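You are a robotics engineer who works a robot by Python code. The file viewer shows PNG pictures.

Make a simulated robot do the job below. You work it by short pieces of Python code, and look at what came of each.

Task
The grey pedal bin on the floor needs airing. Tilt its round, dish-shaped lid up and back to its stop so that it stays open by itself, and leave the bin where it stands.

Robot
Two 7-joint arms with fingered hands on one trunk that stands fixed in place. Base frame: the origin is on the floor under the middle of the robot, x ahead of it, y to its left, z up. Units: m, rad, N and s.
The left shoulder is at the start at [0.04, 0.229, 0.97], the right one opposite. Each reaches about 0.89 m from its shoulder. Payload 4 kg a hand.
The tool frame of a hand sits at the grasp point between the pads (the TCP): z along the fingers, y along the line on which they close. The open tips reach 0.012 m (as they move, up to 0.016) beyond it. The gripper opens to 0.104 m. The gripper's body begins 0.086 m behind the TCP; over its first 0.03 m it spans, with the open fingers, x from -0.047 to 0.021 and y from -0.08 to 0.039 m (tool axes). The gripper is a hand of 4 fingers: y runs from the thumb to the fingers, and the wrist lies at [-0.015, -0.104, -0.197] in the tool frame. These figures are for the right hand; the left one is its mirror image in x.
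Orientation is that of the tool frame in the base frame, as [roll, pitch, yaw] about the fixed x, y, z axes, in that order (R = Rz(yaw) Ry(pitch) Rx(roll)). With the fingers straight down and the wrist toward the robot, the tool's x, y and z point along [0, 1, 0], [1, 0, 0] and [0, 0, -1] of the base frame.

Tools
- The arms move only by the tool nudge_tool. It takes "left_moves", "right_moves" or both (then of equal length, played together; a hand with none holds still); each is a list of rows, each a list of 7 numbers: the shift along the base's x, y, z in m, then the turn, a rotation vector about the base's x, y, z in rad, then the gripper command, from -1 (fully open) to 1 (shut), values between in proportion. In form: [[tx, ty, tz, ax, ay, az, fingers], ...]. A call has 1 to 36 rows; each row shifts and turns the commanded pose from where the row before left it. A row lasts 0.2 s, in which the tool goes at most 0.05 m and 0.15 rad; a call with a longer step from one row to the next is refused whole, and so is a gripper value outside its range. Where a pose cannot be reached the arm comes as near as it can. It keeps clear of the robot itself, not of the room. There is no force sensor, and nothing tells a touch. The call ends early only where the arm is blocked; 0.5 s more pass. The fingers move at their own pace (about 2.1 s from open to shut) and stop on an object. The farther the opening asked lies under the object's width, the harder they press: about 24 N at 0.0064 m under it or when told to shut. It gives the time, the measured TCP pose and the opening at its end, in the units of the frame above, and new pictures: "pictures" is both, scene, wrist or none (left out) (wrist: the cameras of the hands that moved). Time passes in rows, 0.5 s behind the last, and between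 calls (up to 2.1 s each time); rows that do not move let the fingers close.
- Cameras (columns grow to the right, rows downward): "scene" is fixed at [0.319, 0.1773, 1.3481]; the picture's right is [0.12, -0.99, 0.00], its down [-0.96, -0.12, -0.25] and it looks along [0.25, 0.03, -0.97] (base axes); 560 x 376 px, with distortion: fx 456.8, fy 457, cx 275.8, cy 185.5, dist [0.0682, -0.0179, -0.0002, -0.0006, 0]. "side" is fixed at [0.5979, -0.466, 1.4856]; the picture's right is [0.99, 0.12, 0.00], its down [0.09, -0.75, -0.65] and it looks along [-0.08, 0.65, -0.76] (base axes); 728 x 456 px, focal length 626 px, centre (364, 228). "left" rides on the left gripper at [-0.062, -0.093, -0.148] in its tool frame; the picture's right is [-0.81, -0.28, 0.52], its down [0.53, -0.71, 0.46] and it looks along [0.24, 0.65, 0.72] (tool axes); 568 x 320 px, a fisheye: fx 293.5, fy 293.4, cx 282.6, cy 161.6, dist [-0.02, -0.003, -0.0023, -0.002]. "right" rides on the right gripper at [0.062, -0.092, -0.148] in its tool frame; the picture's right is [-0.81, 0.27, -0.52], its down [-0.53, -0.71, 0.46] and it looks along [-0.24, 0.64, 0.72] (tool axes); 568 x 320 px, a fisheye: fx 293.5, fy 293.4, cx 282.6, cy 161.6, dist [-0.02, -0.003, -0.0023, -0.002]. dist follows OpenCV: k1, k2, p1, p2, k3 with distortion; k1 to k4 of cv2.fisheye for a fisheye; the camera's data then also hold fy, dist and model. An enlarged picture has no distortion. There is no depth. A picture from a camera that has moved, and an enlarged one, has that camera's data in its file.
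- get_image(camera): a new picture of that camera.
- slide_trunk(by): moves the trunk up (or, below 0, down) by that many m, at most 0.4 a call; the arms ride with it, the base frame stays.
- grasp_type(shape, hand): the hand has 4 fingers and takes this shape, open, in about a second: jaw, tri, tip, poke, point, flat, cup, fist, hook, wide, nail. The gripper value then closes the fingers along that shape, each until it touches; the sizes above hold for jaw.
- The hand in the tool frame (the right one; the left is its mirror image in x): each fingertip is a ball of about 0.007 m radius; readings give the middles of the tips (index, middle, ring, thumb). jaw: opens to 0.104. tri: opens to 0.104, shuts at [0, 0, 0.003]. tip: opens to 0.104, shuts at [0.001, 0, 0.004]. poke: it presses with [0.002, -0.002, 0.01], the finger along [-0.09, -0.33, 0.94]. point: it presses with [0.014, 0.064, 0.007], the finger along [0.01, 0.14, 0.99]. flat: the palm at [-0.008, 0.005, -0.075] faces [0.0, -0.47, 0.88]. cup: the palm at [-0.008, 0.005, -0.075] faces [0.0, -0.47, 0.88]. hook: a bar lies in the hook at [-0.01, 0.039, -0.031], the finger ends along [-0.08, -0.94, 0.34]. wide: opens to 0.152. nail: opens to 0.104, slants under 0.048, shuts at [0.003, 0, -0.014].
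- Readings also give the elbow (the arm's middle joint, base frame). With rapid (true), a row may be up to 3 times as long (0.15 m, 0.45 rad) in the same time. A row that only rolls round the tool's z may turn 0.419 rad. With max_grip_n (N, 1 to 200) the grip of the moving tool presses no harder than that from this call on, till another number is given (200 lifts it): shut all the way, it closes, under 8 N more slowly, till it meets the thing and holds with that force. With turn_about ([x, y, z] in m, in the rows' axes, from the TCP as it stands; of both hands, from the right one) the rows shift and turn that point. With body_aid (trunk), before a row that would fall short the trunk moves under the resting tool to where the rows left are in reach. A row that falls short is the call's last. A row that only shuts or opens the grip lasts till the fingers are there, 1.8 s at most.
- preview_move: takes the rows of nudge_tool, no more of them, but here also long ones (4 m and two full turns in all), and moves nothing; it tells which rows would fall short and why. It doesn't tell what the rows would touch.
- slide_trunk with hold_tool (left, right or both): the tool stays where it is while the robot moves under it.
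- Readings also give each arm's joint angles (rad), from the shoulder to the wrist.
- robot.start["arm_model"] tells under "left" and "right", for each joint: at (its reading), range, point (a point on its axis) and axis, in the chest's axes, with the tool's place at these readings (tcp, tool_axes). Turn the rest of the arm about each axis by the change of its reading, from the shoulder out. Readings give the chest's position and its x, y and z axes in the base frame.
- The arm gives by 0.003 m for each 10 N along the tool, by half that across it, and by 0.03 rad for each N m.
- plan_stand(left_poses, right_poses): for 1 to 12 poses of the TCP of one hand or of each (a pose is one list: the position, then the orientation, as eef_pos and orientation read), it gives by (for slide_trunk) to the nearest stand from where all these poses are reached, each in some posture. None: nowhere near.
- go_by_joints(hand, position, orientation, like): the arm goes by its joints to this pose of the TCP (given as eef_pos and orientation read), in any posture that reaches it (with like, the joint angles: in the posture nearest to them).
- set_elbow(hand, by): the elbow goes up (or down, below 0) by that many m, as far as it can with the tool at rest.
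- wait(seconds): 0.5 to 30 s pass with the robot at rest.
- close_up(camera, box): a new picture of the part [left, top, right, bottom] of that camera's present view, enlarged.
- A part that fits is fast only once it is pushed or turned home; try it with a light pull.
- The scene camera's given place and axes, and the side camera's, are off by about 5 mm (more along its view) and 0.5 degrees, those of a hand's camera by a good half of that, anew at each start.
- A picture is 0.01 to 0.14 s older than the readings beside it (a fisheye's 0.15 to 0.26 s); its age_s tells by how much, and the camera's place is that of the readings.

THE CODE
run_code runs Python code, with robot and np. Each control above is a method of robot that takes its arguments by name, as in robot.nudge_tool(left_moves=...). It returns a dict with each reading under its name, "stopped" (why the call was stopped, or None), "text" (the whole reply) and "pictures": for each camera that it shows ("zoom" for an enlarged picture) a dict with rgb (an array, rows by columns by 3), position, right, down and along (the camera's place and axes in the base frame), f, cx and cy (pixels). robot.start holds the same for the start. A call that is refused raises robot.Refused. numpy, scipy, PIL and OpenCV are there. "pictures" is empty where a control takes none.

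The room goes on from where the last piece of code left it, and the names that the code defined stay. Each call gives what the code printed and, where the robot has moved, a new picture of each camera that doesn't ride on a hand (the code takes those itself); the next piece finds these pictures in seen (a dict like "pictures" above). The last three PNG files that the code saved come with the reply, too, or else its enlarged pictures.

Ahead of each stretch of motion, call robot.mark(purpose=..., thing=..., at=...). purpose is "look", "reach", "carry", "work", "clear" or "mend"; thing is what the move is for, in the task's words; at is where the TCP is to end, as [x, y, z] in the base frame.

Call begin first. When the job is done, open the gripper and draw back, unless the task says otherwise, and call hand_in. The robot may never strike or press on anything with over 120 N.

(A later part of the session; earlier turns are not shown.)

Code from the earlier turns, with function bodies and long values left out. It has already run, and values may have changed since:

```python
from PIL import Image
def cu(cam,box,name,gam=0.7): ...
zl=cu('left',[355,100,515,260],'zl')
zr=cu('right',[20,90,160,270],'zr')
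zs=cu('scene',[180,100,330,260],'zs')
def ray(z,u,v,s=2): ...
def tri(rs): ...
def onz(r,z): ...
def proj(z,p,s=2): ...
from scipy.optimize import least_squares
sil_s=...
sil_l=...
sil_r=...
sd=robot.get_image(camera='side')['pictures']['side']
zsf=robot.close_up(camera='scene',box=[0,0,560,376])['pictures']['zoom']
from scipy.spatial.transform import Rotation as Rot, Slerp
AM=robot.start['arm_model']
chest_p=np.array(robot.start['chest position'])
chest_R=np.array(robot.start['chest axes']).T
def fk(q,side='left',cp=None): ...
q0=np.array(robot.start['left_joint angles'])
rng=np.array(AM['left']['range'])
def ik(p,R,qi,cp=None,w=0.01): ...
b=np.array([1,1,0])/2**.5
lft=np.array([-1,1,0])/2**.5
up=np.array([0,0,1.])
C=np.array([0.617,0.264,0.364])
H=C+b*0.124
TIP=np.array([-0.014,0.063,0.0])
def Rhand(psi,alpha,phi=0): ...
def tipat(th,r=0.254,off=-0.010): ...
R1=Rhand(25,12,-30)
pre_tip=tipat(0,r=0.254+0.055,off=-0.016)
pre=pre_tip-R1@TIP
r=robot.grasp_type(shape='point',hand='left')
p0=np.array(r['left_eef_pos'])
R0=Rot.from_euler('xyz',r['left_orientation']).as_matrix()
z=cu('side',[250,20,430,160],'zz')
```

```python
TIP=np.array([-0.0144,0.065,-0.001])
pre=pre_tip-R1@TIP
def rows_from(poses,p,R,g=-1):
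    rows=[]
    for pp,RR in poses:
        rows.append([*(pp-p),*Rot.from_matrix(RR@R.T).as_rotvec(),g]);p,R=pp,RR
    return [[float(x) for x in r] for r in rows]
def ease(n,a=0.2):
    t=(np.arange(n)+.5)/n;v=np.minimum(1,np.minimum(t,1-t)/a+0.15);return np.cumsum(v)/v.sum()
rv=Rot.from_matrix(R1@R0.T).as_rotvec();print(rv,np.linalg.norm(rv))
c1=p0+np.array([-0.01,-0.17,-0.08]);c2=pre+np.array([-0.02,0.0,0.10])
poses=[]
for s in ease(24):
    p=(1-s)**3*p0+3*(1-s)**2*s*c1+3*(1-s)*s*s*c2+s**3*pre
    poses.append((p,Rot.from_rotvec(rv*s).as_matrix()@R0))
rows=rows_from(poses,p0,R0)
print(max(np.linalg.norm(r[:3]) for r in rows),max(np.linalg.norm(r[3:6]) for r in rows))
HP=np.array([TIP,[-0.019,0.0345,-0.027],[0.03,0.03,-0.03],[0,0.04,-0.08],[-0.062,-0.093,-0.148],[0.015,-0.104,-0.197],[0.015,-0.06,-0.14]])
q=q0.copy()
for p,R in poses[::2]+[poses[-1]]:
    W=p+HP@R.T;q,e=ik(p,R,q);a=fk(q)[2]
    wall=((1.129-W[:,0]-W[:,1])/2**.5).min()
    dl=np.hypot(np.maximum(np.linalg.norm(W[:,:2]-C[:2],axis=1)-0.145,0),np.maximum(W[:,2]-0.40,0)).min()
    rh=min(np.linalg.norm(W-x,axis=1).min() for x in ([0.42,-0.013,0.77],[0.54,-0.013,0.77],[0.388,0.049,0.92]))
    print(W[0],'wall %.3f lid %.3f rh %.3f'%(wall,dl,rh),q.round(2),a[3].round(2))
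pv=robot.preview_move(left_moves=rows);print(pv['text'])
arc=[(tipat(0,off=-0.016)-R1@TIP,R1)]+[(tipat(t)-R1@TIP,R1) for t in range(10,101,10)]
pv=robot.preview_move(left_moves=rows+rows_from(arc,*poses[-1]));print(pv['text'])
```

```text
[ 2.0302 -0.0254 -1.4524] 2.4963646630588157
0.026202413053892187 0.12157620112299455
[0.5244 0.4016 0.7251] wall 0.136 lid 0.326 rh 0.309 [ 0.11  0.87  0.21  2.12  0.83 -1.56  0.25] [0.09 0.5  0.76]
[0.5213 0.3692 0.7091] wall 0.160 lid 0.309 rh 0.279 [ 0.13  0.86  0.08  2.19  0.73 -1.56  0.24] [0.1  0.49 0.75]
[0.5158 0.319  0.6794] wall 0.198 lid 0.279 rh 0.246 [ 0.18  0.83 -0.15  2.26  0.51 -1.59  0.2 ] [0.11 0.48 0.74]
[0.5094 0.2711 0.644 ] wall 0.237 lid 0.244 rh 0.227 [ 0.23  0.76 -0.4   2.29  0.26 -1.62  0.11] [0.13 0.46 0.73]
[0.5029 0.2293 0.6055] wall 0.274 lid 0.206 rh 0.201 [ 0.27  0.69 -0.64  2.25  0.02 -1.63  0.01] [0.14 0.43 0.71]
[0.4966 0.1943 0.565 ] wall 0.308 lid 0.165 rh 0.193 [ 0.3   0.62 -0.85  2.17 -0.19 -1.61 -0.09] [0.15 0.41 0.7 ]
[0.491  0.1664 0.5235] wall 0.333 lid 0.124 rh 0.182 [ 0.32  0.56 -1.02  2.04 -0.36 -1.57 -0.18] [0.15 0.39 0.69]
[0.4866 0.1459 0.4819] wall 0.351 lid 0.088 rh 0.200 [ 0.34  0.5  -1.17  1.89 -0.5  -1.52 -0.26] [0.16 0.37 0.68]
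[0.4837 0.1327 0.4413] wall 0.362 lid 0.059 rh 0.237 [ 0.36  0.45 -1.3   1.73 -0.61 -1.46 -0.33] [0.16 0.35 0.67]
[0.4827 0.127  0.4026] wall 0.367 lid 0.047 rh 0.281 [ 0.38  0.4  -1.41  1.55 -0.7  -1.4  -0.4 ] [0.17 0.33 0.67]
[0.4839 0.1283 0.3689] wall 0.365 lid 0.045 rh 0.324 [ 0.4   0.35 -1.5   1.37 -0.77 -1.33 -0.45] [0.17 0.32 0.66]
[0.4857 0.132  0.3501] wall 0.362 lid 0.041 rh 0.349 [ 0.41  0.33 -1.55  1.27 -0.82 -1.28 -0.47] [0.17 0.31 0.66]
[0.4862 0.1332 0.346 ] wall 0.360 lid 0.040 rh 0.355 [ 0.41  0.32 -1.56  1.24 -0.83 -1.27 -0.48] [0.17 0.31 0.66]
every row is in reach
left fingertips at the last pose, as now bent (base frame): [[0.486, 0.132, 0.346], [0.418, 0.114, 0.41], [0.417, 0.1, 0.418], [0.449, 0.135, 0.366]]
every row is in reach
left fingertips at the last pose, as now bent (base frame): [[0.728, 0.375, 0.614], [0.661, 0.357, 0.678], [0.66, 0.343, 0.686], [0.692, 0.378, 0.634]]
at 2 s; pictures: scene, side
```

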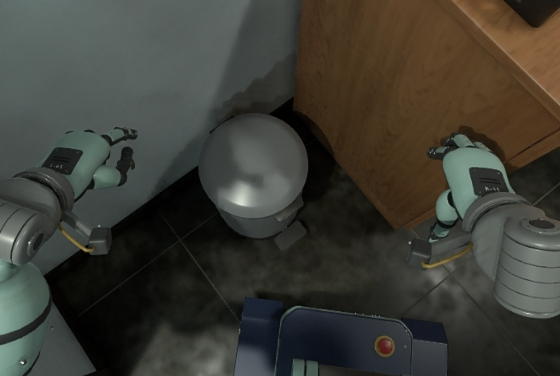

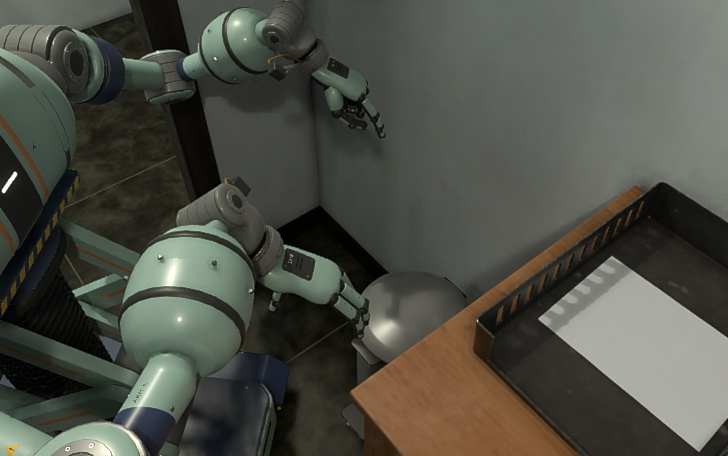

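```python
robot.mark(purpose='reach',thing='tab of the pedal bin lid',at=pre.tolist())
r=robot.nudge_tool(left_moves=rows,pictures='wrist')
print(r['text'])
def state(r):
    p=np.array(r['left_eef_pos']);R=Rot.from_euler('xyz',r['left_orientation']).as_matrix()
    return p,R,p+R@np.array(r['left_fingertips'][0])
p,R,tip=state(r);print('tip',tip,pre_tip,Rot.from_matrix(R@R1.T).as_rotvec())
Image.fromarray((255*(r['pictures']['left']['rgb']/255.)**0.7).astype(np.uint8)).resize((1136,640),Image.LANCZOS).save('left.png')
zs2=cu('scene',[240,170,360,290],'zs');print(proj(zs2,tip))
zr2=cu('right',[60,180,160,280],'zr');print(proj(zr2,tip))
```

```text
time: 2.5
left_eef_pos: [0.4608, 0.4224, 0.7276]
left_orientation: [-3.136, -0.002, 1.57]
left_width: 0.0002
left_shape: point
left_fingertips: [[-0.0144, 0.0629, 0.0006], [0.0103, -0.0072, -0.058], [0.0254, -0.0094, -0.063], [-0.0186, 0.0303, -0.0275]]
left_joint angles: [0.061, 0.911, 0.264, 2.14, 0.892, -1.534, 0.295]
left_elbow: [0.0812, 0.5075, 0.7679]
right_eef_pos: [0.4808, -0.015, 0.7716]
right_orientation: [-3.139, -0.002, 1.571]
right_width: 0.1037
right_shape: jaw
right_fingertips: [[0.006, 0.0584, 0.0024], [-0.0115, 0.0594, 0.0039], [-0.0279, 0.0586, 0.0001], [0.0, -0.0593, 0.0015]]
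right_joint angles: [1.665, 0.431, -1.655, 2.11, -2.175, 1.567, -1.44]
right_elbow: [0.3626, -0.3483, 0.9996]
left joints allow a turn about the tool's z of: [3.491, -0.873]
trunk travel left (down, up): [-0.175, 0.332]
chest position: [0.0137, -0.0001, 0.9687]
chest axes: [[0.9999, -0.0002, -0.0142], [0.0002, 1.0, 0.0008], [0.0142, -0.0008, 0.9999]]
stopped in row 1 (left hand): the arm was blocked; the commanded pose is now the measured one
tip [0.5237 0.408  0.7266] [0.4862 0.1332 0.346 ] [-2.0288  0.0263  1.4544]
zs {'position': array([0.319 , 0.1773, 1.3481]), 'right': array([ 0.1199, -0.9928,  0.    ]), 'down': array([-0.9607, -0.1161, -0.252 ]), 'along': array([ 0.2502,  0.0302, -0.9677]), 'f': 1434.3, 'cx': 204.2, 'cy': 48.4, 'age_s': 0.109} (375, 560, 3)
[-480.2719 -193.2447]
zr {'position': array([0.3897, 0.0477, 0.9206]), 'right': array([ 0.2758, -0.8112,  0.5157]), 'down': array([-0.7143, -0.5319, -0.4549]), 'along': array([ 0.6433, -0.2428, -0.7261]), 'f': 928.1, 'cx': 981.9, 'cy': -8.4, 'age_s': 0.166} (568, 568, 3)
[-2761.1666 -2663.9221]
at 2 s; pictures: scene, side, left.png, zs.png, zr.png
```

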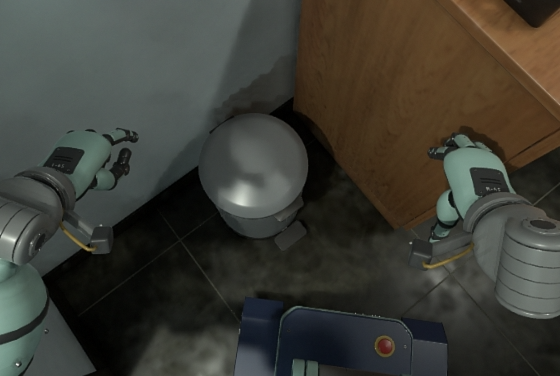

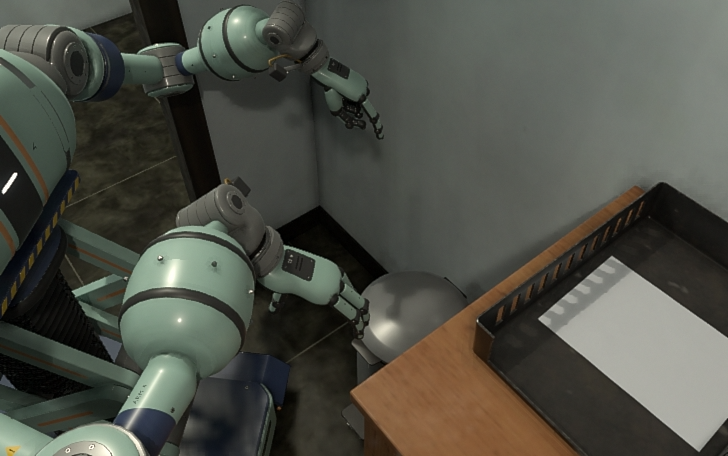

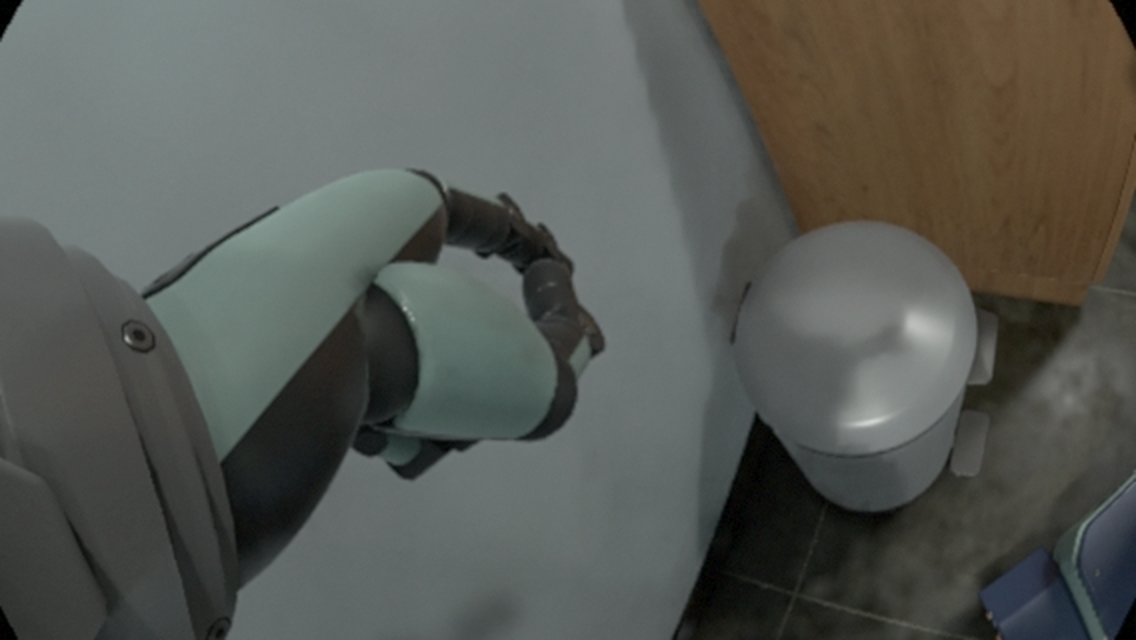

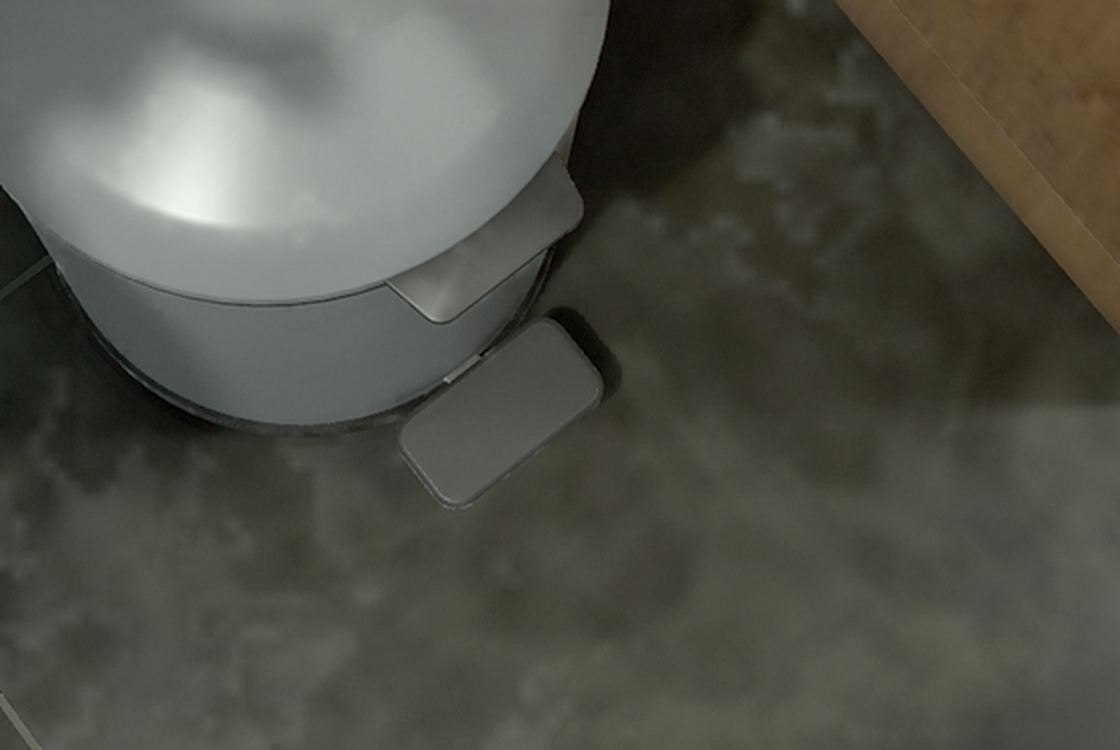

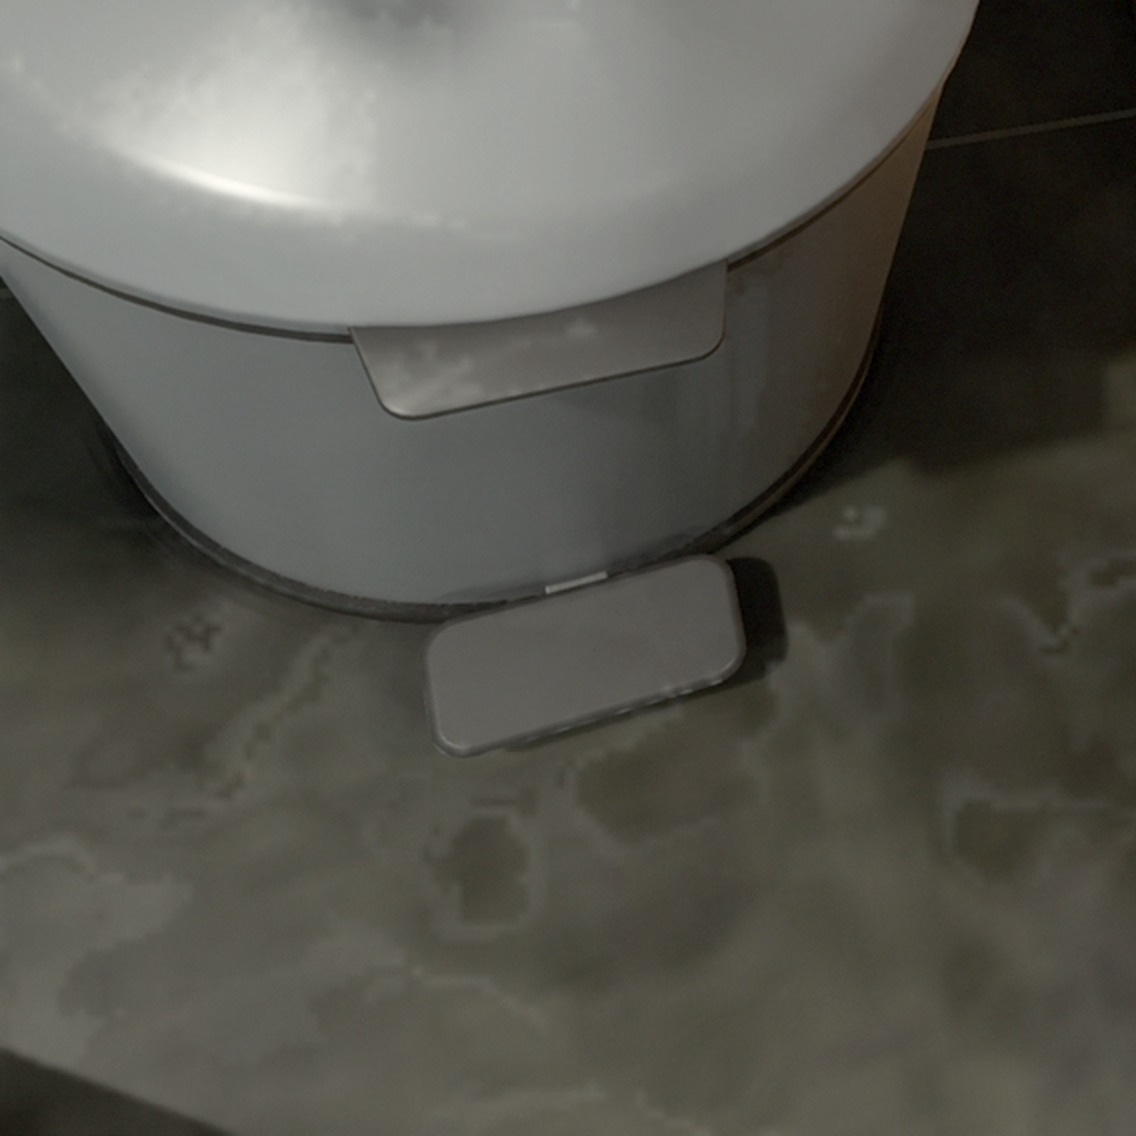

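```python
print('skirt corner', onz(ray(zsf,95,550),0.08), onz(ray(zsf,122,556),0.0))
print('side wall skirt top', onz(ray(zsf,192,738),0.08), 'bottom',onz(ray(zsf,160,628),0.0),onz(ray(zsf,225,735),0.0))
print(tri([ray(zsf,95,550),ray(sd,638,412)]))
zz=cu('side',[40,0,300,240],'zz',0.55)
zz2=cu('scene',[0,200,200,376],'zz2',0.55)
for nm,pt in (('elbow',r['left_elbow']),): print(nm,proj(zz,pt),proj(zz2,pt))
```

```text
skirt corner [0.3244 0.8    0.08  ] [0.3211 0.7987 0.    ]
side wall skirt top [0.1066 0.618  0.08  ] bottom [0.23   0.7221 0.    ] [0.1024 0.6018 0.    ]
(array([0.3202, 0.7813, 0.1129]), [0.0046, 0.0046])
zz {'position': array([ 0.5979, -0.466 ,  1.4856]), 'right': array([0.9932, 0.1162, 0.    ]), 'down': array([ 0.0881, -0.7529, -0.6523]), 'along': array([-0.0758,  0.6478, -0.758 ]), 'f': 1190.2, 'cx': 691.6, 'cy': 433.2, 'age_s': 0.077} (456, 728, 3)
zz2 {'position': array([0.319 , 0.1773, 1.3481]), 'right': array([ 0.1199, -0.9928,  0.    ]), 'down': array([-0.9607, -0.1161, -0.252 ]), 'along': array([ 0.2502,  0.0302, -0.9677]), 'f': 986.8, 'cx': 611.8, 'cy': -30.9, 'age_s': 0.109} (375, 560, 3)
elbow [599.1357 258.3474] [-149.6363 1235.3089]
at 2 s; pictures: zz.png, zz2.png
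```

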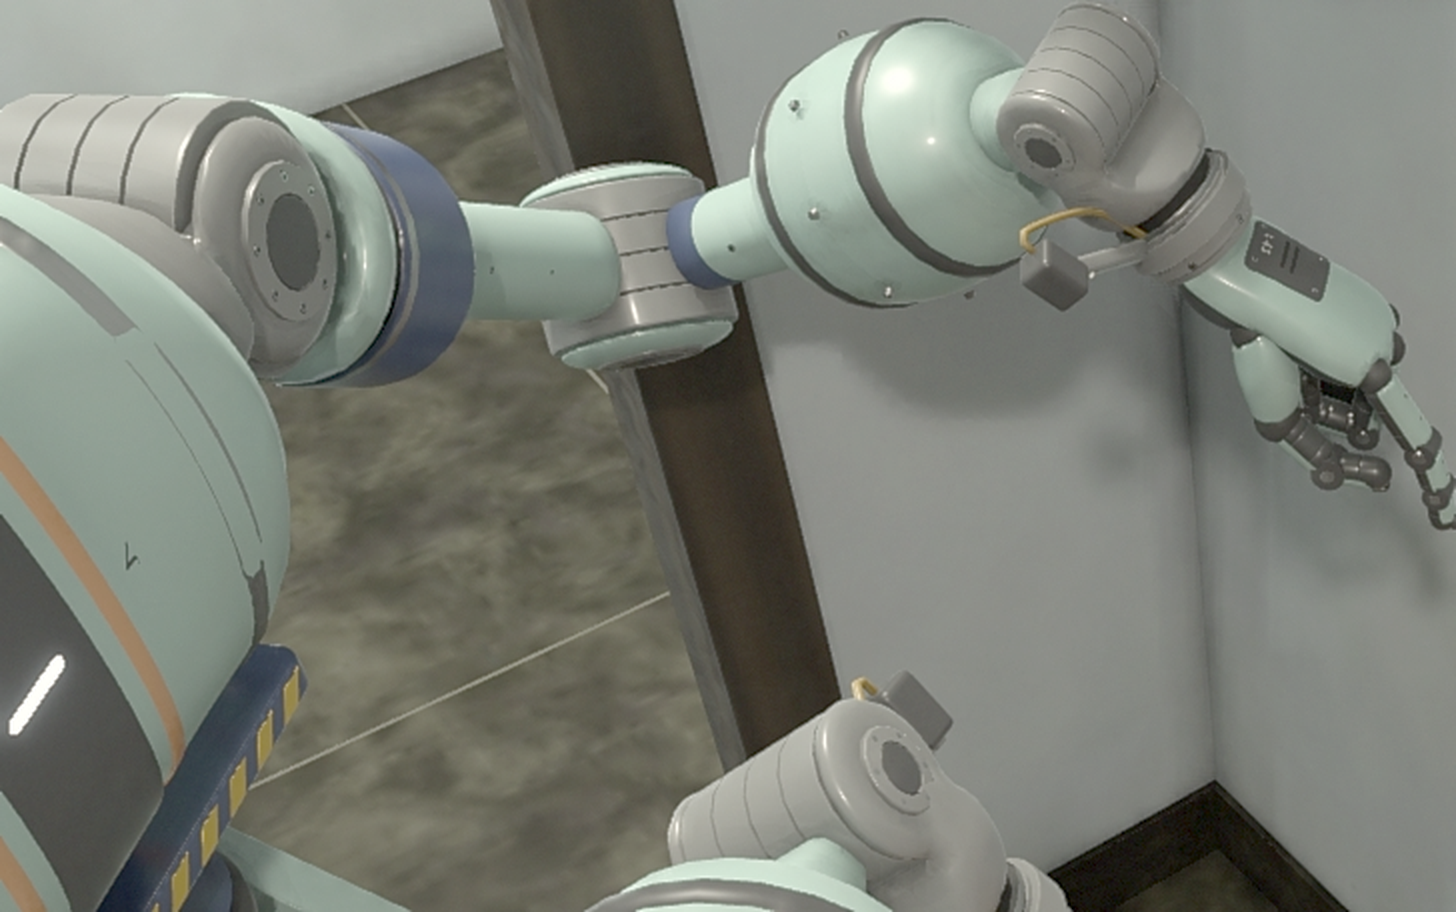

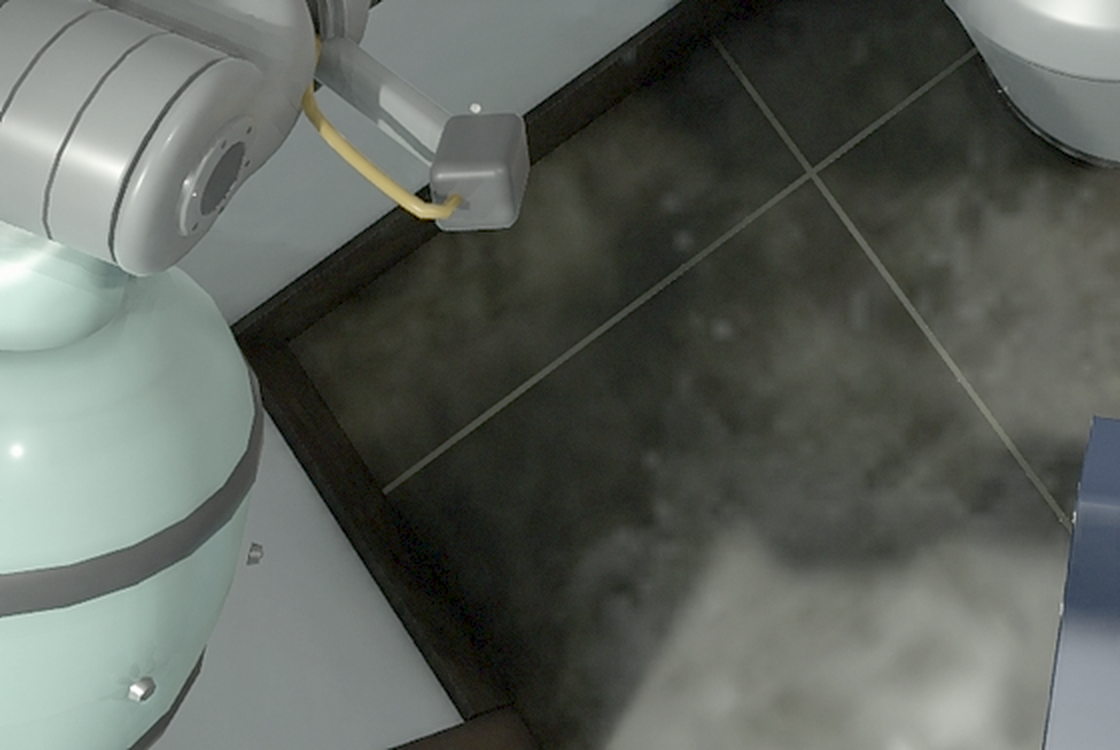

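```python
print(pv.keys())
print('frame foot',onz(ray(zz2,513,703),0.0),onz(ray(zz2,540,748),0.0),'skirt',onz(ray(zz2,385,490),0.0),onz(ray(zz2,290,342),0.0))
qn=np.array(r['left_joint angles'])
# calibrate FK tool offset
pf,Rf,_=fk(qn);pm,Rm,_t=state(r);dT=Rf.T@(pm-pf);dR=Rf.T@Rm;print(dT,Rot.from_matrix(dR).as_rotvec())
def fk2(q):
    p,R,a=fk(q);return p+R@dT,R@dR,a
def ik2(p,R,qi): 
    Rf=R@dR.T;return ik(p-Rf@dT,Rf,qi)
qt,e=ik2(pre,R1,np.array([0.41,0.32,-1.56,1.24,-0.83,-1.27,-0.48]));print(qt,e)
def chk(qa,qb,n=13):
  for s in np.linspace(0,1,n):
    q=qa+(qb-qa)*s;p,R,a=fk2(q);W=p+HP@R.T
    wall=((1.129-W[:,0]-W[:,1])/2**.5).min()
    dl=np.hypot(np.maximum(np.linalg.norm(W[:,:2]-C[:2],axis=1)-0.145,0),np.maximum(W[:,2]-0.40,0)).min()
    rh=min(np.linalg.norm(W-x,axis=1).min() for x in ([0.42,-0.013,0.77],[0.54,-0.013,0.77],[0.388,0.049,0.92]))
    fa=a[3]+0.6*(a[5]-a[3])
    print(W[0].round(3),'wall %.3f lid %.3f rh %.3f'%(wall,dl,rh),'elbow',a[3].round(2),'frame %.3f forearm %.3f'%((0.485-a[3][1]+a[3][0])/2**.5,(0.485-fa[1]+fa[0])/2**.5))
chk(qn,qt)
```

```text
dict_keys(['stopped', 'text', 'every row is in reach', 'left fingertips at the last pose, as now bent (base frame)', 'pictures'])
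frame foot [0.1101 0.6113 0.    ] [0.0858 0.5885 0.    ] skirt [0.2292 0.7226 0.    ] [0.3152 0.8074 0.    ]
[0.0004 0.0104 0.0075] [0.0142 0.0011 0.0005]
[ 0.399   0.3574 -1.5631  1.3197 -0.82   -1.2941 -0.5112] 9.200143783905313e-06
[0.526 0.408 0.728] wall 0.131 lid 0.329 rh 0.315 elbow [0.08 0.51 0.77] frame 0.043 forearm 0.183
[0.534 0.404 0.667] wall 0.127 lid 0.267 rh 0.315 elbow [0.09 0.49 0.75] frame 0.057 forearm 0.207
[0.536 0.395 0.607] wall 0.130 lid 0.207 rh 0.321 elbow [0.1  0.48 0.74] frame 0.073 forearm 0.231
[0.532 0.382 0.551] wall 0.140 lid 0.151 rh 0.328 elbow [0.11 0.47 0.73] frame 0.088 forearm 0.256
[0.526 0.366 0.5  ] wall 0.155 lid 0.100 rh 0.320 elbow [0.11 0.45 0.72] frame 0.105 forearm 0.280
[0.517 0.347 0.456] wall 0.174 lid 0.056 rh 0.315 elbow [0.12 0.43 0.71] frame 0.121 forearm 0.302
[0.509 0.326 0.42 ] wall 0.197 lid 0.020 rh 0.292 elbow [0.13 0.42 0.7 ] frame 0.138 forearm 0.322
[0.502 0.303 0.391] wall 0.222 lid 0.000 rh 0.279 elbow [0.14 0.4  0.69] frame 0.155 forearm 0.339
[0.497 0.278 0.37 ] wall 0.251 lid 0.000 rh 0.276 elbow [0.14 0.39 0.68] frame 0.172 forearm 0.353
[0.494 0.249 0.355] wall 0.273 lid 0.000 rh 0.285 elbow [0.15 0.37 0.67] frame 0.188 forearm 0.363
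[0.492 0.216 0.347] wall 0.298 lid 0.000 rh 0.303 elbow [0.16 0.35 0.67] frame 0.204 forearm 0.370
[0.49  0.177 0.344] wall 0.326 lid 0.009 rh 0.327 elbow [0.16 0.34 0.67] frame 0.220 forearm 0.373
[0.486 0.133 0.346] wall 0.360 lid 0.040 rh 0.355 elbow [0.17 0.32 0.66] frame 0.236 forearm 0.373
at 2 s; pictures: none, as the robot has not moved
```

```python
mid_tip=np.array([0.474,0.125,0.47]);Rm1=Rhand(22,2,-35)
mid=mid_tip-Rm1@TIP
qm,e=ik2(mid,Rm1,np.array([0.35,0.45,-1.35,1.7,-0.65,-1.4,-0.4]));print(qm,e,mid)
chk(qn,qm)
```

```text
[ 0.4765  0.6169 -1.4599  1.9579 -0.5291 -1.371  -0.7912] 3.854078489866483e-05 [0.4627 0.1476 0.5316]
[0.526 0.408 0.728] wall 0.131 lid 0.329 rh 0.315 elbow [0.08 0.51 0.77] frame 0.043 forearm 0.183
[0.531 0.391 0.688] wall 0.136 lid 0.289 rh 0.303 elbow [0.09 0.5  0.76] frame 0.054 forearm 0.206
[0.534 0.373 0.651] wall 0.145 lid 0.251 rh 0.297 elbow [0.1  0.49 0.75] frame 0.066 forearm 0.228
[0.534 0.352 0.617] wall 0.157 lid 0.217 rh 0.296 elbow [0.11 0.48 0.74] frame 0.078 forearm 0.249
[0.533 0.331 0.587] wall 0.173 lid 0.187 rh 0.291 elbow [0.12 0.47 0.74] frame 0.091 forearm 0.269
[0.53  0.308 0.559] wall 0.192 lid 0.159 rh 0.274 elbow [0.12 0.46 0.73] frame 0.103 forearm 0.287
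[0.526 0.285 0.536] wall 0.214 lid 0.136 rh 0.261 elbow [0.13 0.45 0.73] frame 0.115 forearm 0.303
[0.52  0.261 0.517] wall 0.239 lid 0.117 rh 0.239 elbow [0.14 0.45 0.72] frame 0.127 forearm 0.317
[0.514 0.236 0.501] wall 0.267 lid 0.101 rh 0.219 elbow [0.15 0.44 0.72] frame 0.139 forearm 0.328
[0.507 0.21  0.489] wall 0.292 lid 0.089 rh 0.209 elbow [0.16 0.43 0.71] frame 0.151 forearm 0.337
[0.498 0.182 0.48 ] wall 0.317 lid 0.080 rh 0.211 elbow [0.16 0.42 0.71] frame 0.162 forearm 0.342
[0.487 0.154 0.474] wall 0.345 lid 0.078 rh 0.222 elbow [0.17 0.41 0.71] frame 0.174 forearm 0.344
[0.474 0.125 0.47 ] wall 0.375 lid 0.089 rh 0.236 elbow [0.18 0.4  0.71] frame 0.184 forearm 0.343
at 2 s; pictures: none, as the robot has not moved
```

```python
robot.mark(purpose='reach',thing='tab of the pedal bin lid',at=pre.tolist())
r=robot.go_by_joints(hand='left',position=mid.tolist(),orientation=Rot.from_matrix(Rm1).as_euler('xyz').tolist(),like=qm.tolist())
print(r['text'])
p,R,tip=state(r);print('tip',tip,mid_tip,Rot.from_matrix(R@Rm1.T).as_rotvec())
```

```text
Traceback (most recent call last):
  File "code13", line 2, in <module>
    r=robot.go_by_joints(hand='left',position=mid.tolist(),orientation=Rot.from_matrix(Rm1).as_euler('xyz').tolist(),like=qm.tolist())
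Refused: it found no way there; nothing moved
at 2 s; pictures: scene, side
```

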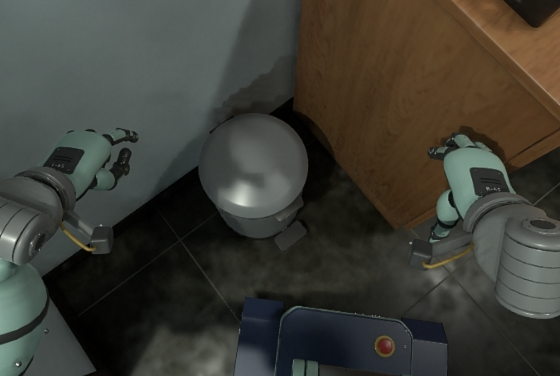

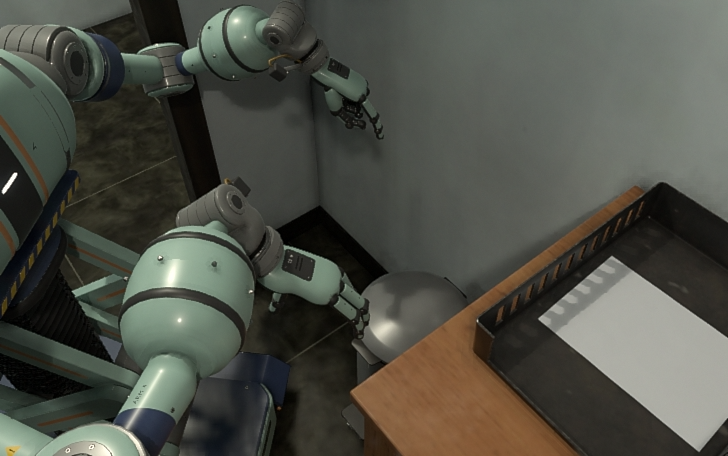

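```python
robot.mark(purpose='mend',thing='left elbow, away from the door frame',at=r['left_eef_pos'])
r=robot.set_elbow(hand='left',by=-0.07)
print(r['text'])
qn=np.array(r['left_joint angles']);chk(qn,qm,7)
```

```text
time: 3.6
left_eef_pos: [0.4606, 0.4226, 0.7277]
left_orientation: [-3.138, 0.004, 1.568]
left_width: 0.0002
left_shape: point
left_fingertips: [[-0.0144, 0.0629, 0.0006], [0.0103, -0.0072, -0.058], [0.0254, -0.0094, -0.063], [-0.0186, 0.0303, -0.0275]]
left_joint angles: [0.222, 0.552, 0.4, 2.142, 0.674, -1.819, 0.005]
left_elbow: [0.1316, 0.4196, 0.6988]
right_eef_pos: [0.4807, -0.0146, 0.7717]
right_orientation: [-3.141, 0.0, 1.571]
right_width: 0.1037
right_shape: jaw
right_fingertips: [[0.006, 0.0584, 0.0024], [-0.0115, 0.0594, 0.0039], [-0.0279, 0.0586, 0.0001], [0.0, -0.0593, 0.0015]]
right_joint angles: [1.665, 0.429, -1.656, 2.108, -2.176, 1.567, -1.44]
right_elbow: [0.3679, -0.3425, 1.0002]
trunk travel left (down, up): [-0.175, 0.332]
chest position: [0.0135, 0.0003, 0.9692]
chest axes: [[0.9999, -0.0002, -0.0139], [0.0002, 1.0, 0.0003], [0.0139, -0.0003, 0.9999]]
[0.526 0.407 0.728] wall 0.132 lid 0.329 rh 0.315 elbow [0.13 0.42 0.7 ] frame 0.138 forearm 0.221
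[0.552 0.355 0.68 ] wall 0.145 lid 0.280 rh 0.271 elbow [0.14 0.41 0.7 ] frame 0.152 forearm 0.276
[0.564 0.305 0.633] wall 0.172 lid 0.233 rh 0.250 elbow [0.16 0.41 0.7 ] frame 0.163 forearm 0.320
[0.562 0.256 0.589] wall 0.213 lid 0.189 rh 0.208 elbow [0.17 0.41 0.7 ] frame 0.173 forearm 0.352
[0.547 0.21  0.547] wall 0.263 lid 0.147 rh 0.176 elbow [0.17 0.4  0.7 ] frame 0.179 forearm 0.366
[0.519 0.166 0.508] wall 0.314 lid 0.108 rh 0.182 elbow [0.18 0.4  0.71] frame 0.183 forearm 0.364
[0.474 0.125 0.47 ] wall 0.375 lid 0.089 rh 0.236 elbow [0.18 0.4  0.71] frame 0.184 forearm 0.343
at 4 s; pictures: scene, side
```

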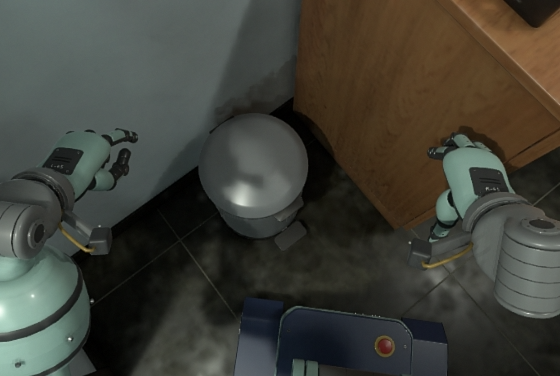

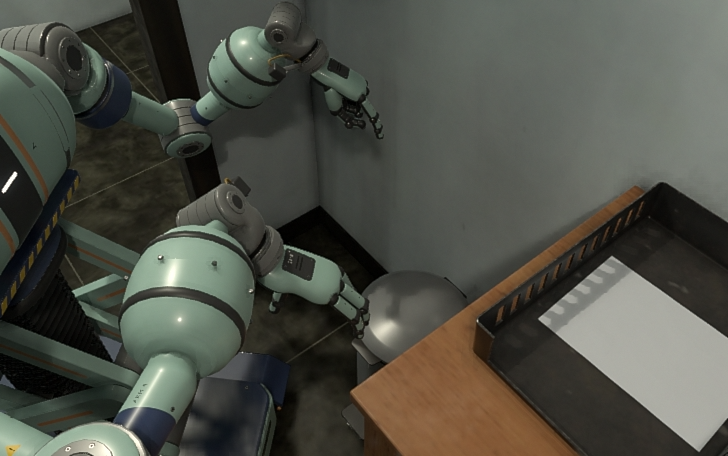

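```python
robot.mark(purpose='reach',thing='tab of the pedal bin lid',at=pre.tolist())
r=robot.go_by_joints(hand='left',position=mid.tolist(),orientation=Rot.from_matrix(Rm1).as_euler('xyz').tolist(),like=qm.tolist())
print(r['text'])
p,R,tip=state(r);print('tip',tip,mid_tip,Rot.from_matrix(R@Rm1.T).as_rotvec())
```

```text
Traceback (most recent call last):
  File "code15", line 2, in <module>
    r=robot.go_by_joints(hand='left',position=mid.tolist(),orientation=Rot.from_matrix(Rm1).as_euler('xyz').tolist(),like=qm.tolist())
Refused: it found no way there; nothing moved
at 4 s; pictures: scene, side
```

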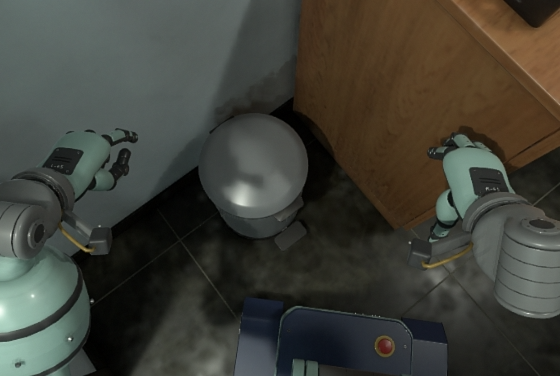

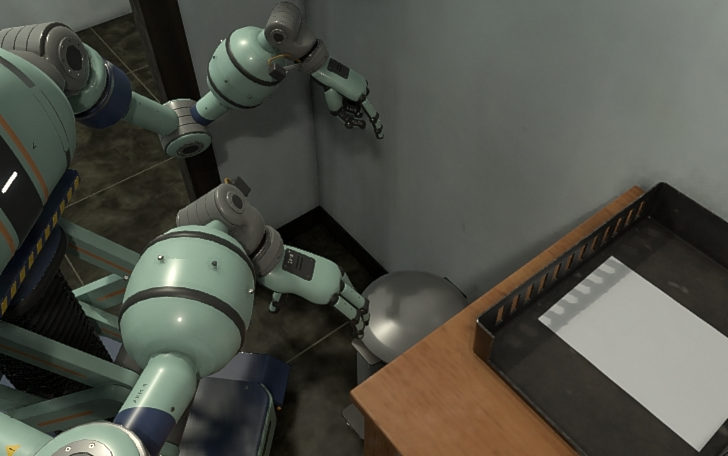

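```python
zz=cu('side',[0,190,300,456],'zz',0.6)
zz2=cu('scene',[220,270,460,376],'zz2',0.6)
for h in (0.2,0.3,0.4,0.5,0.6): print(h,onz(ray(zsf,610,716),h),onz(ray(zsf,490,595),h),onz(ray(zsf,600,612),h), proj(zz,onz(ray(zsf,610,716),h)),proj(zz,onz(ray(zsf,490,595),h)))
```

```text
zz {'position': array([ 0.5979, -0.466 ,  1.4856]), 'right': array([0.9932, 0.1162, 0.    ]), 'down': array([ 0.0881, -0.7529, -0.6523]), 'along': array([-0.0758,  0.6478, -0.758 ]), 'f': 1073.9, 'cx': 624.0, 'cy': 65.1, 'age_s': 0.074} (456, 728, 3)
zz2 {'position': array([0.319 , 0.1773, 1.3481]), 'right': array([ 0.1199, -0.9928,  0.    ]), 'down': array([-0.9607, -0.1161, -0.252 ]), 'along': array([ 0.2502,  0.0302, -0.9677]), 'f': 1076.2, 'cx': 130.9, 'cy': -72.0, 'age_s': 0.106} (375, 560, 3)
0.2 [0.2091 0.0952 0.2   ] [0.3288 0.2536 0.2   ] [0.325  0.1194 0.2   ] [744.4122 730.453 ] [978.5159 532.1404]
0.3 [0.2187 0.1023 0.3   ] [0.3279 0.247  0.3   ] [0.3244 0.1244 0.3   ] [733.5794 648.0623] [960.3493 461.627 ]
0.4 [0.2282 0.1095 0.4   ] [0.3271 0.2403 0.4   ] [0.3239 0.1295 0.4   ] [721.4737 555.9907] [939.9473 382.4369]
0.5 [0.2378 0.1166 0.5   ] [0.3262 0.2337 0.5   ] [0.3234 0.1345 0.5   ] [707.8569 452.4258] [916.8702 292.8638]
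0.6 [0.2474 0.1238 0.6   ] [0.3254 0.227  0.6   ] [0.3229 0.1396 0.6   ] [692.4271 335.072 ] [890.5551 190.7222]
at 4 s; pictures: zz.png, zz2.png
```

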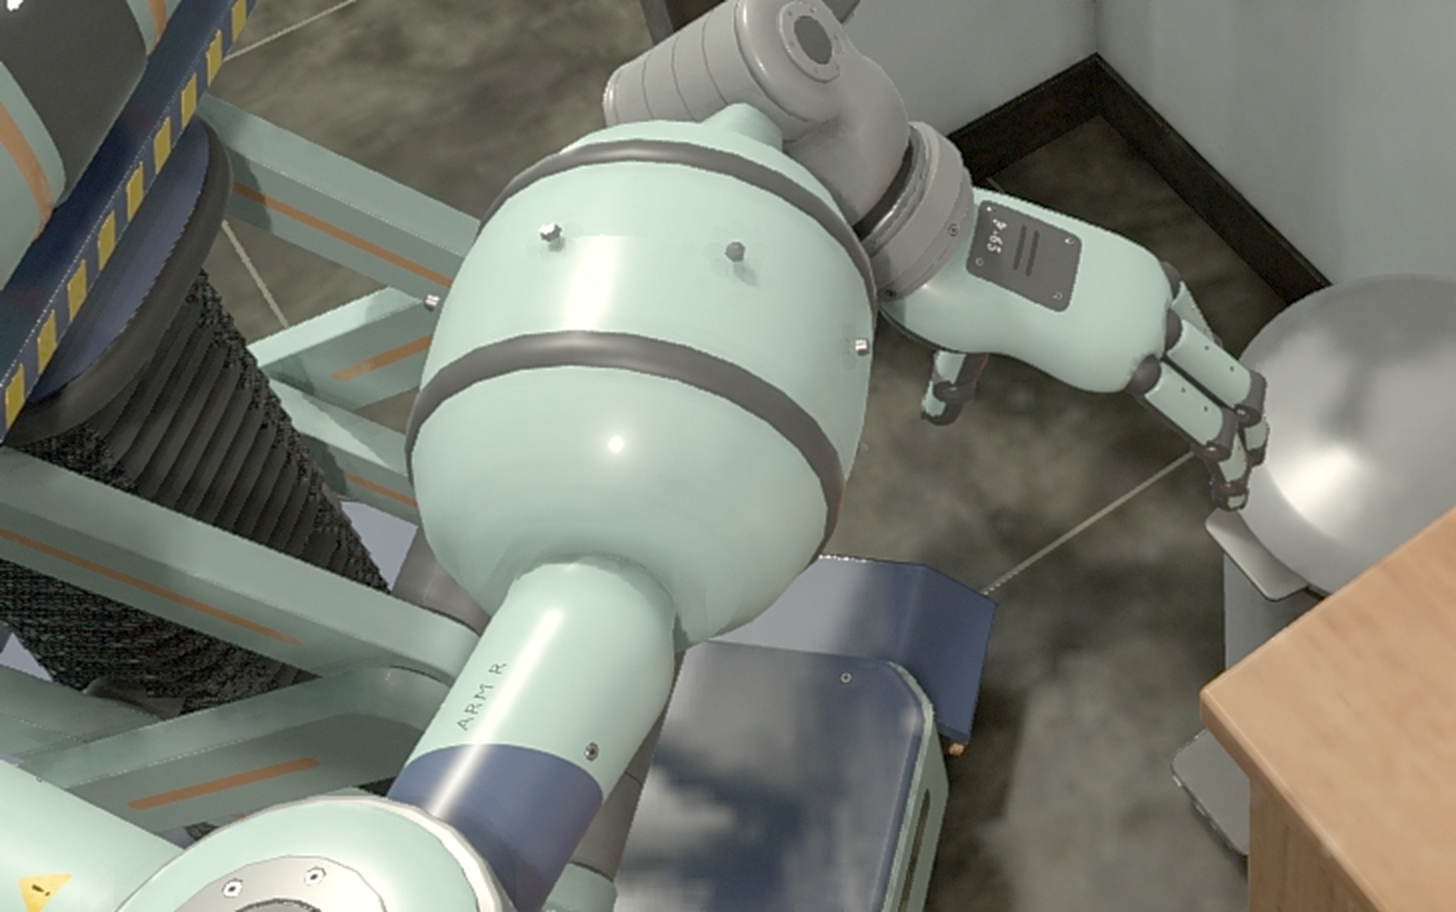

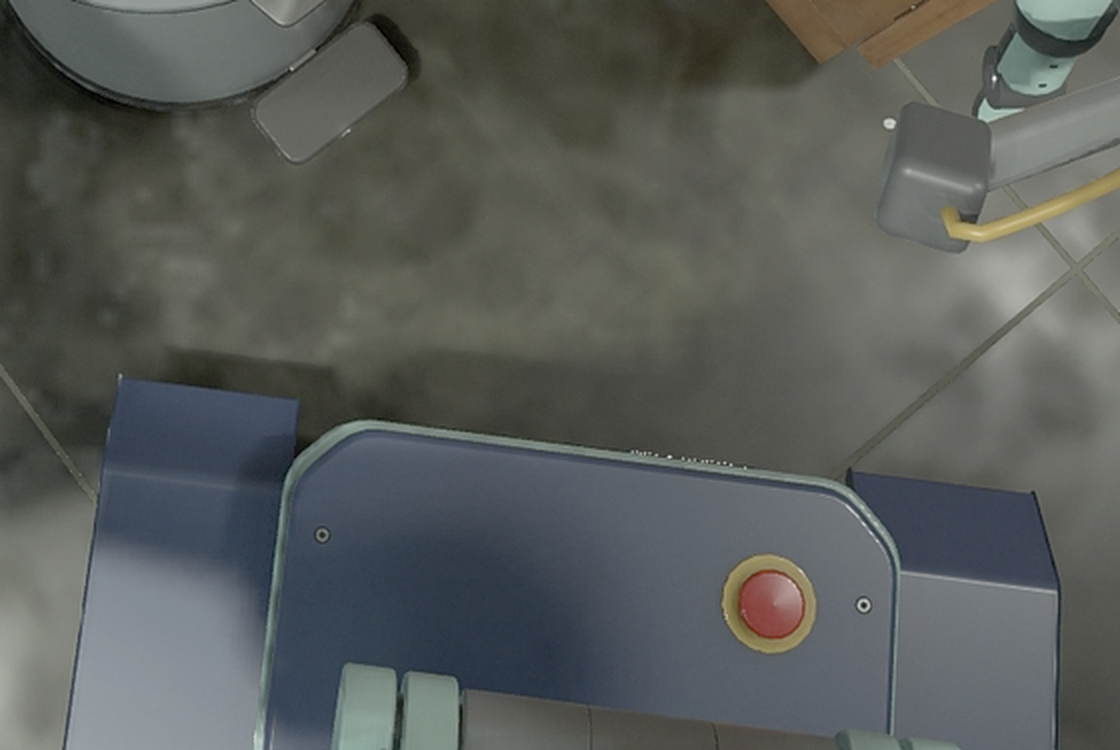

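```python
for h in (0.15,0.2,0.25,0.3,0.4,0.5,0.6): print(h,onz(ray(zz2,460,690),h),onz(ray(zz2,838,740),h),onz(ray(zz2,340,680),h))
def ony(r,y):
    o,d=r;return o+d*(y-o[1])/d[1]
for y in (-0.13,-0.11,-0.09):
  print(y,[ony(ray(zz,*p),y) for p in ((0,480),(450,680),(130,800),(590,880))])
for y in (0.09,0.11,0.13):
  print(y,[ony(ray(zz,*p),y) for p in ((230,150),(470,260),(260,370),(410,460))])
p0,R0,tip=state(r)
for nm,(pp,RR) in (('mid',(mid,Rm1)),('pre',(pre,R1))):
    q,e=ik2(pp,RR,qm);a=fk2(q)[2];print(nm,q,a[3],a[3]+0.6*(a[5]-a[3]),a[5])
```

```text
0.15 [0.1944 0.0581 0.15  ] [ 0.1936 -0.1392  0.15  ] [0.1917 0.1209 0.15  ]
0.2 [0.1996 0.0631 0.2   ] [ 0.1989 -0.126   0.2   ] [0.197  0.1233 0.2   ]
0.25 [0.2048 0.0681 0.25  ] [ 0.2041 -0.1128  0.25  ] [0.2024 0.1256 0.25  ]
0.3 [0.21   0.0731 0.3   ] [ 0.2093 -0.0996  0.3   ] [0.2077 0.128  0.3   ]
0.4 [0.2204 0.083  0.4   ] [ 0.2198 -0.0732  0.4   ] [0.2183 0.1327 0.4   ]
0.5 [0.2308 0.093  0.5   ] [ 0.2303 -0.0468  0.5   ] [0.2289 0.1374 0.5   ]
0.6 [0.2412 0.1029 0.6   ] [ 0.2407 -0.0204  0.6   ] [0.2395 0.1421 0.6   ]
-0.13 [array([ 0.1291, -0.13  ,  0.8514]), array([ 0.2534, -0.13  ,  0.7315]), array([ 0.0591, -0.13  ,  0.5698]), array([ 0.2618, -0.13  ,  0.5381])]
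-0.11 [array([ 0.1011, -0.11  ,  0.8137]), array([ 0.2329, -0.11  ,  0.6866]), array([ 0.027 , -0.11  ,  0.5152]), array([ 0.2418, -0.11  ,  0.4817])]
-0.09 [array([ 0.0732, -0.09  ,  0.7759]), array([ 0.2123, -0.09  ,  0.6417]), array([-0.0051, -0.09  ,  0.4607]), array([ 0.2218, -0.09  ,  0.4253])]
0.09 [array([0.0798, 0.09  , 0.7608]), array([0.1708, 0.09  , 0.6945]), array([0.0281, 0.09  , 0.5808]), array([0.0841, 0.09  , 0.506 ])]
0.11 [array([0.0612, 0.11  , 0.7347]), array([0.1554, 0.11  , 0.6661]), array([0.0076, 0.11  , 0.5482]), array([0.0656, 0.11  , 0.4708])]
0.13 [array([0.0425, 0.13  , 0.7086]), array([0.14  , 0.13  , 0.6376]), array([-0.0129,  0.13  ,  0.5157]), array([0.0471, 0.13  , 0.4356])]
mid [ 0.4765  0.6169 -1.4599  1.9579 -0.5291 -1.371  -0.7912] [0.1793 0.4035 0.7075] [0.2248 0.2243 0.6632] [0.2551 0.1048 0.6336]
pre [ 0.4093  0.3574 -1.58    1.3198 -0.8093 -1.3017 -0.5038] [0.1717 0.3209 0.6652] [0.2192 0.176  0.5516] [0.2509 0.0794 0.4758]
at 4 s; pictures: none, as the robot has not moved
```

```python
TIP=np.array(r['left_fingertips'][0]);TH=np.array(r['left_fingertips'][3])
HP=np.array([TIP,TH,[-0.02,0.01,-0.025],[0.03,0.03,-0.03],[0,0.045,-0.07],[-0.062,-0.093,-0.148],[0.015,-0.104,-0.197],[0.015,-0.06,-0.14]])
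L=[np.array(x) for x in ([0.03,0.11,0.82],[0.195,0.11,0.67],[-0.1,0.11,0.50],[0.195,0.11,0.37],[0.0,0.11,0.25])]
def dseg(p,a,c):
    t=np.clip((p-a)@(c-a)/((c-a)@(c-a)),0,1);return np.linalg.norm(p-a-t*(c-a))
def dlink(p):
    p=p.copy();p[1]=max(p[1],0.11);return min(dseg(p,L[i],L[i+1]) for i in range(4))-0.03
def info(q):
    p,R,a=fk2(q);W=p+HP@R.T
    wall=((1.129-W[:,0]-W[:,1])/2**.5)
    dl=np.hypot(np.maximum(np.linalg.norm(W[:,:2]-C[:2],axis=1)-0.125,0),np.maximum(W[:,2]-0.40,0)).min()
    dt=np.linalg.norm(W-np.array([0.5,0.185,0.365]),axis=1).min()
    rh=min(np.linalg.norm(W-x,axis=1).min() for x in ([0.42,-0.013,0.77],[0.54,-0.013,0.77],[0.388,0.049,0.92]))
    fa=a[3]+0.62*(a[5]-a[3])
    return '%s wall %.3f cam %.3f bin %.3f tab %.3f rh %.2f link w %.3f f %.3f frame %.3f'%(W[0].round(3),wall.min(),wall[5],dl,dt,rh,dlink(a[5])-0.06,dlink(fa)-0.085,(0.485-a[3][1]+a[3][0])/2**.5)+' q '+str(q.round(2))
for psi,al,phi in ((-15,10,-10),(-20,10,0),(-5,10,-15),(-10,10,-20)):
    Rr=Rhand(psi,al,phi);d=Rr@(TH-TIP);print(psi,al,phi,'thumb b,up,left',round(d@b,3),round(d[2],3),round(d@lft,3))
    qi=np.array([0.3,0.55,-1.2,1.4,-0.9,-0.9,-0.7])
    for tp in (np.array([0.465,0.165,0.42]),np.array([0.47,0.16,0.347]),tipat(0,off=-0.016)):
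        q,e=ik2(tp-Rr@TIP,Rr,qi);print('  ',info(q),round(e,3))
```

```text
-15 10 -10 thumb b,up,left -0.009 0.026 0.033
   [0.465 0.165 0.42 ] wall 0.353 cam 0.379 bin 0.060 tab 0.068 rh 0.34 link w 0.070 f 0.093 frame 0.106 q [ 0.36  0.84 -1.44  1.82 -0.86 -0.75 -1.15] 0.0
   [0.47  0.16  0.347] wall 0.353 cam 0.379 bin 0.055 tab 0.043 rh 0.40 link w 0.080 f 0.092 frame 0.134 q [ 0.31  0.69 -1.43  1.52 -1.09 -0.67 -0.93] 0.0
   [0.525 0.172 0.346] wall 0.305 cam 0.331 bin 0.005 tab 0.010 rh 0.39 link w 0.110 f 0.105 frame 0.160 q [ 0.4   0.66 -1.41  1.39 -1.08 -0.56 -0.87] 0.0
-20 10 0 thumb b,up,left -0.01 0.027 0.032
   [0.465 0.165 0.42 ] wall 0.353 cam 0.383 bin 0.060 tab 0.068 rh 0.35 link w 0.066 f 0.089 frame 0.114 q [ 0.39  0.83 -1.49  1.82 -0.85 -0.79 -1.33] 0.0
   [0.47  0.16  0.347] wall 0.353 cam 0.383 bin 0.055 tab 0.043 rh 0.40 link w 0.074 f 0.088 frame 0.141 q [ 0.34  0.68 -1.48  1.51 -1.06 -0.7  -1.12] 0.0
   [0.525 0.172 0.346] wall 0.305 cam 0.336 bin 0.005 tab 0.010 rh 0.39 link w 0.104 f 0.101 frame 0.167 q [ 0.42  0.65 -1.46  1.38 -1.04 -0.6  -1.06] 0.0
-5 10 -15 thumb b,up,left -0.013 0.025 0.033
   [0.465 0.165 0.42 ] wall 0.353 cam 0.402 bin 0.060 tab 0.068 rh 0.33 link w 0.050 f 0.072 frame 0.113 q [ 0.3   0.78 -1.38  1.83 -0.83 -0.88 -1.09] 0.0
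   [0.47  0.16  0.347] wall 0.353 cam 0.402 bin 0.055 tab 0.043 rh 0.39 link w 0.062 f 0.072 frame 0.140 q [ 0.27  0.64 -1.38  1.52 -1.01 -0.79 -0.89] 0.0
   [0.525 0.172 0.346] wall 0.305 cam 0.355 bin 0.005 tab 0.009 rh 0.38 link w 0.092 f 0.087 frame 0.166 q [ 0.36  0.61 -1.36  1.4  -0.98 -0.68 -0.86] 0.0
-10 10 -20 thumb b,up,left -0.008 0.024 0.035
   [0.465 0.165 0.42 ] wall 0.353 cam 0.378 bin 0.060 tab 0.068 rh 0.35 link w 0.076 f 0.098 frame 0.098 q [ 0.31  0.85 -1.37  1.81 -0.92 -0.71 -0.94] 0.0
   [0.47  0.16  0.347] wall 0.353 cam 0.378 bin 0.055 tab 0.043 rh 0.40 link w 0.083 f 0.096 frame 0.129 q [ 0.28  0.7  -1.39  1.51 -1.16 -0.65 -0.69] 0.0
   [0.525 0.172 0.346] wall 0.305 cam 0.331 bin 0.005 tab 0.010 rh 0.39 link w 0.113 f 0.109 frame 0.155 q [ 0.37  0.66 -1.36  1.38 -1.16 -0.54 -0.63] 0.0
at 4 s; pictures: none, as the robot has not moved
```

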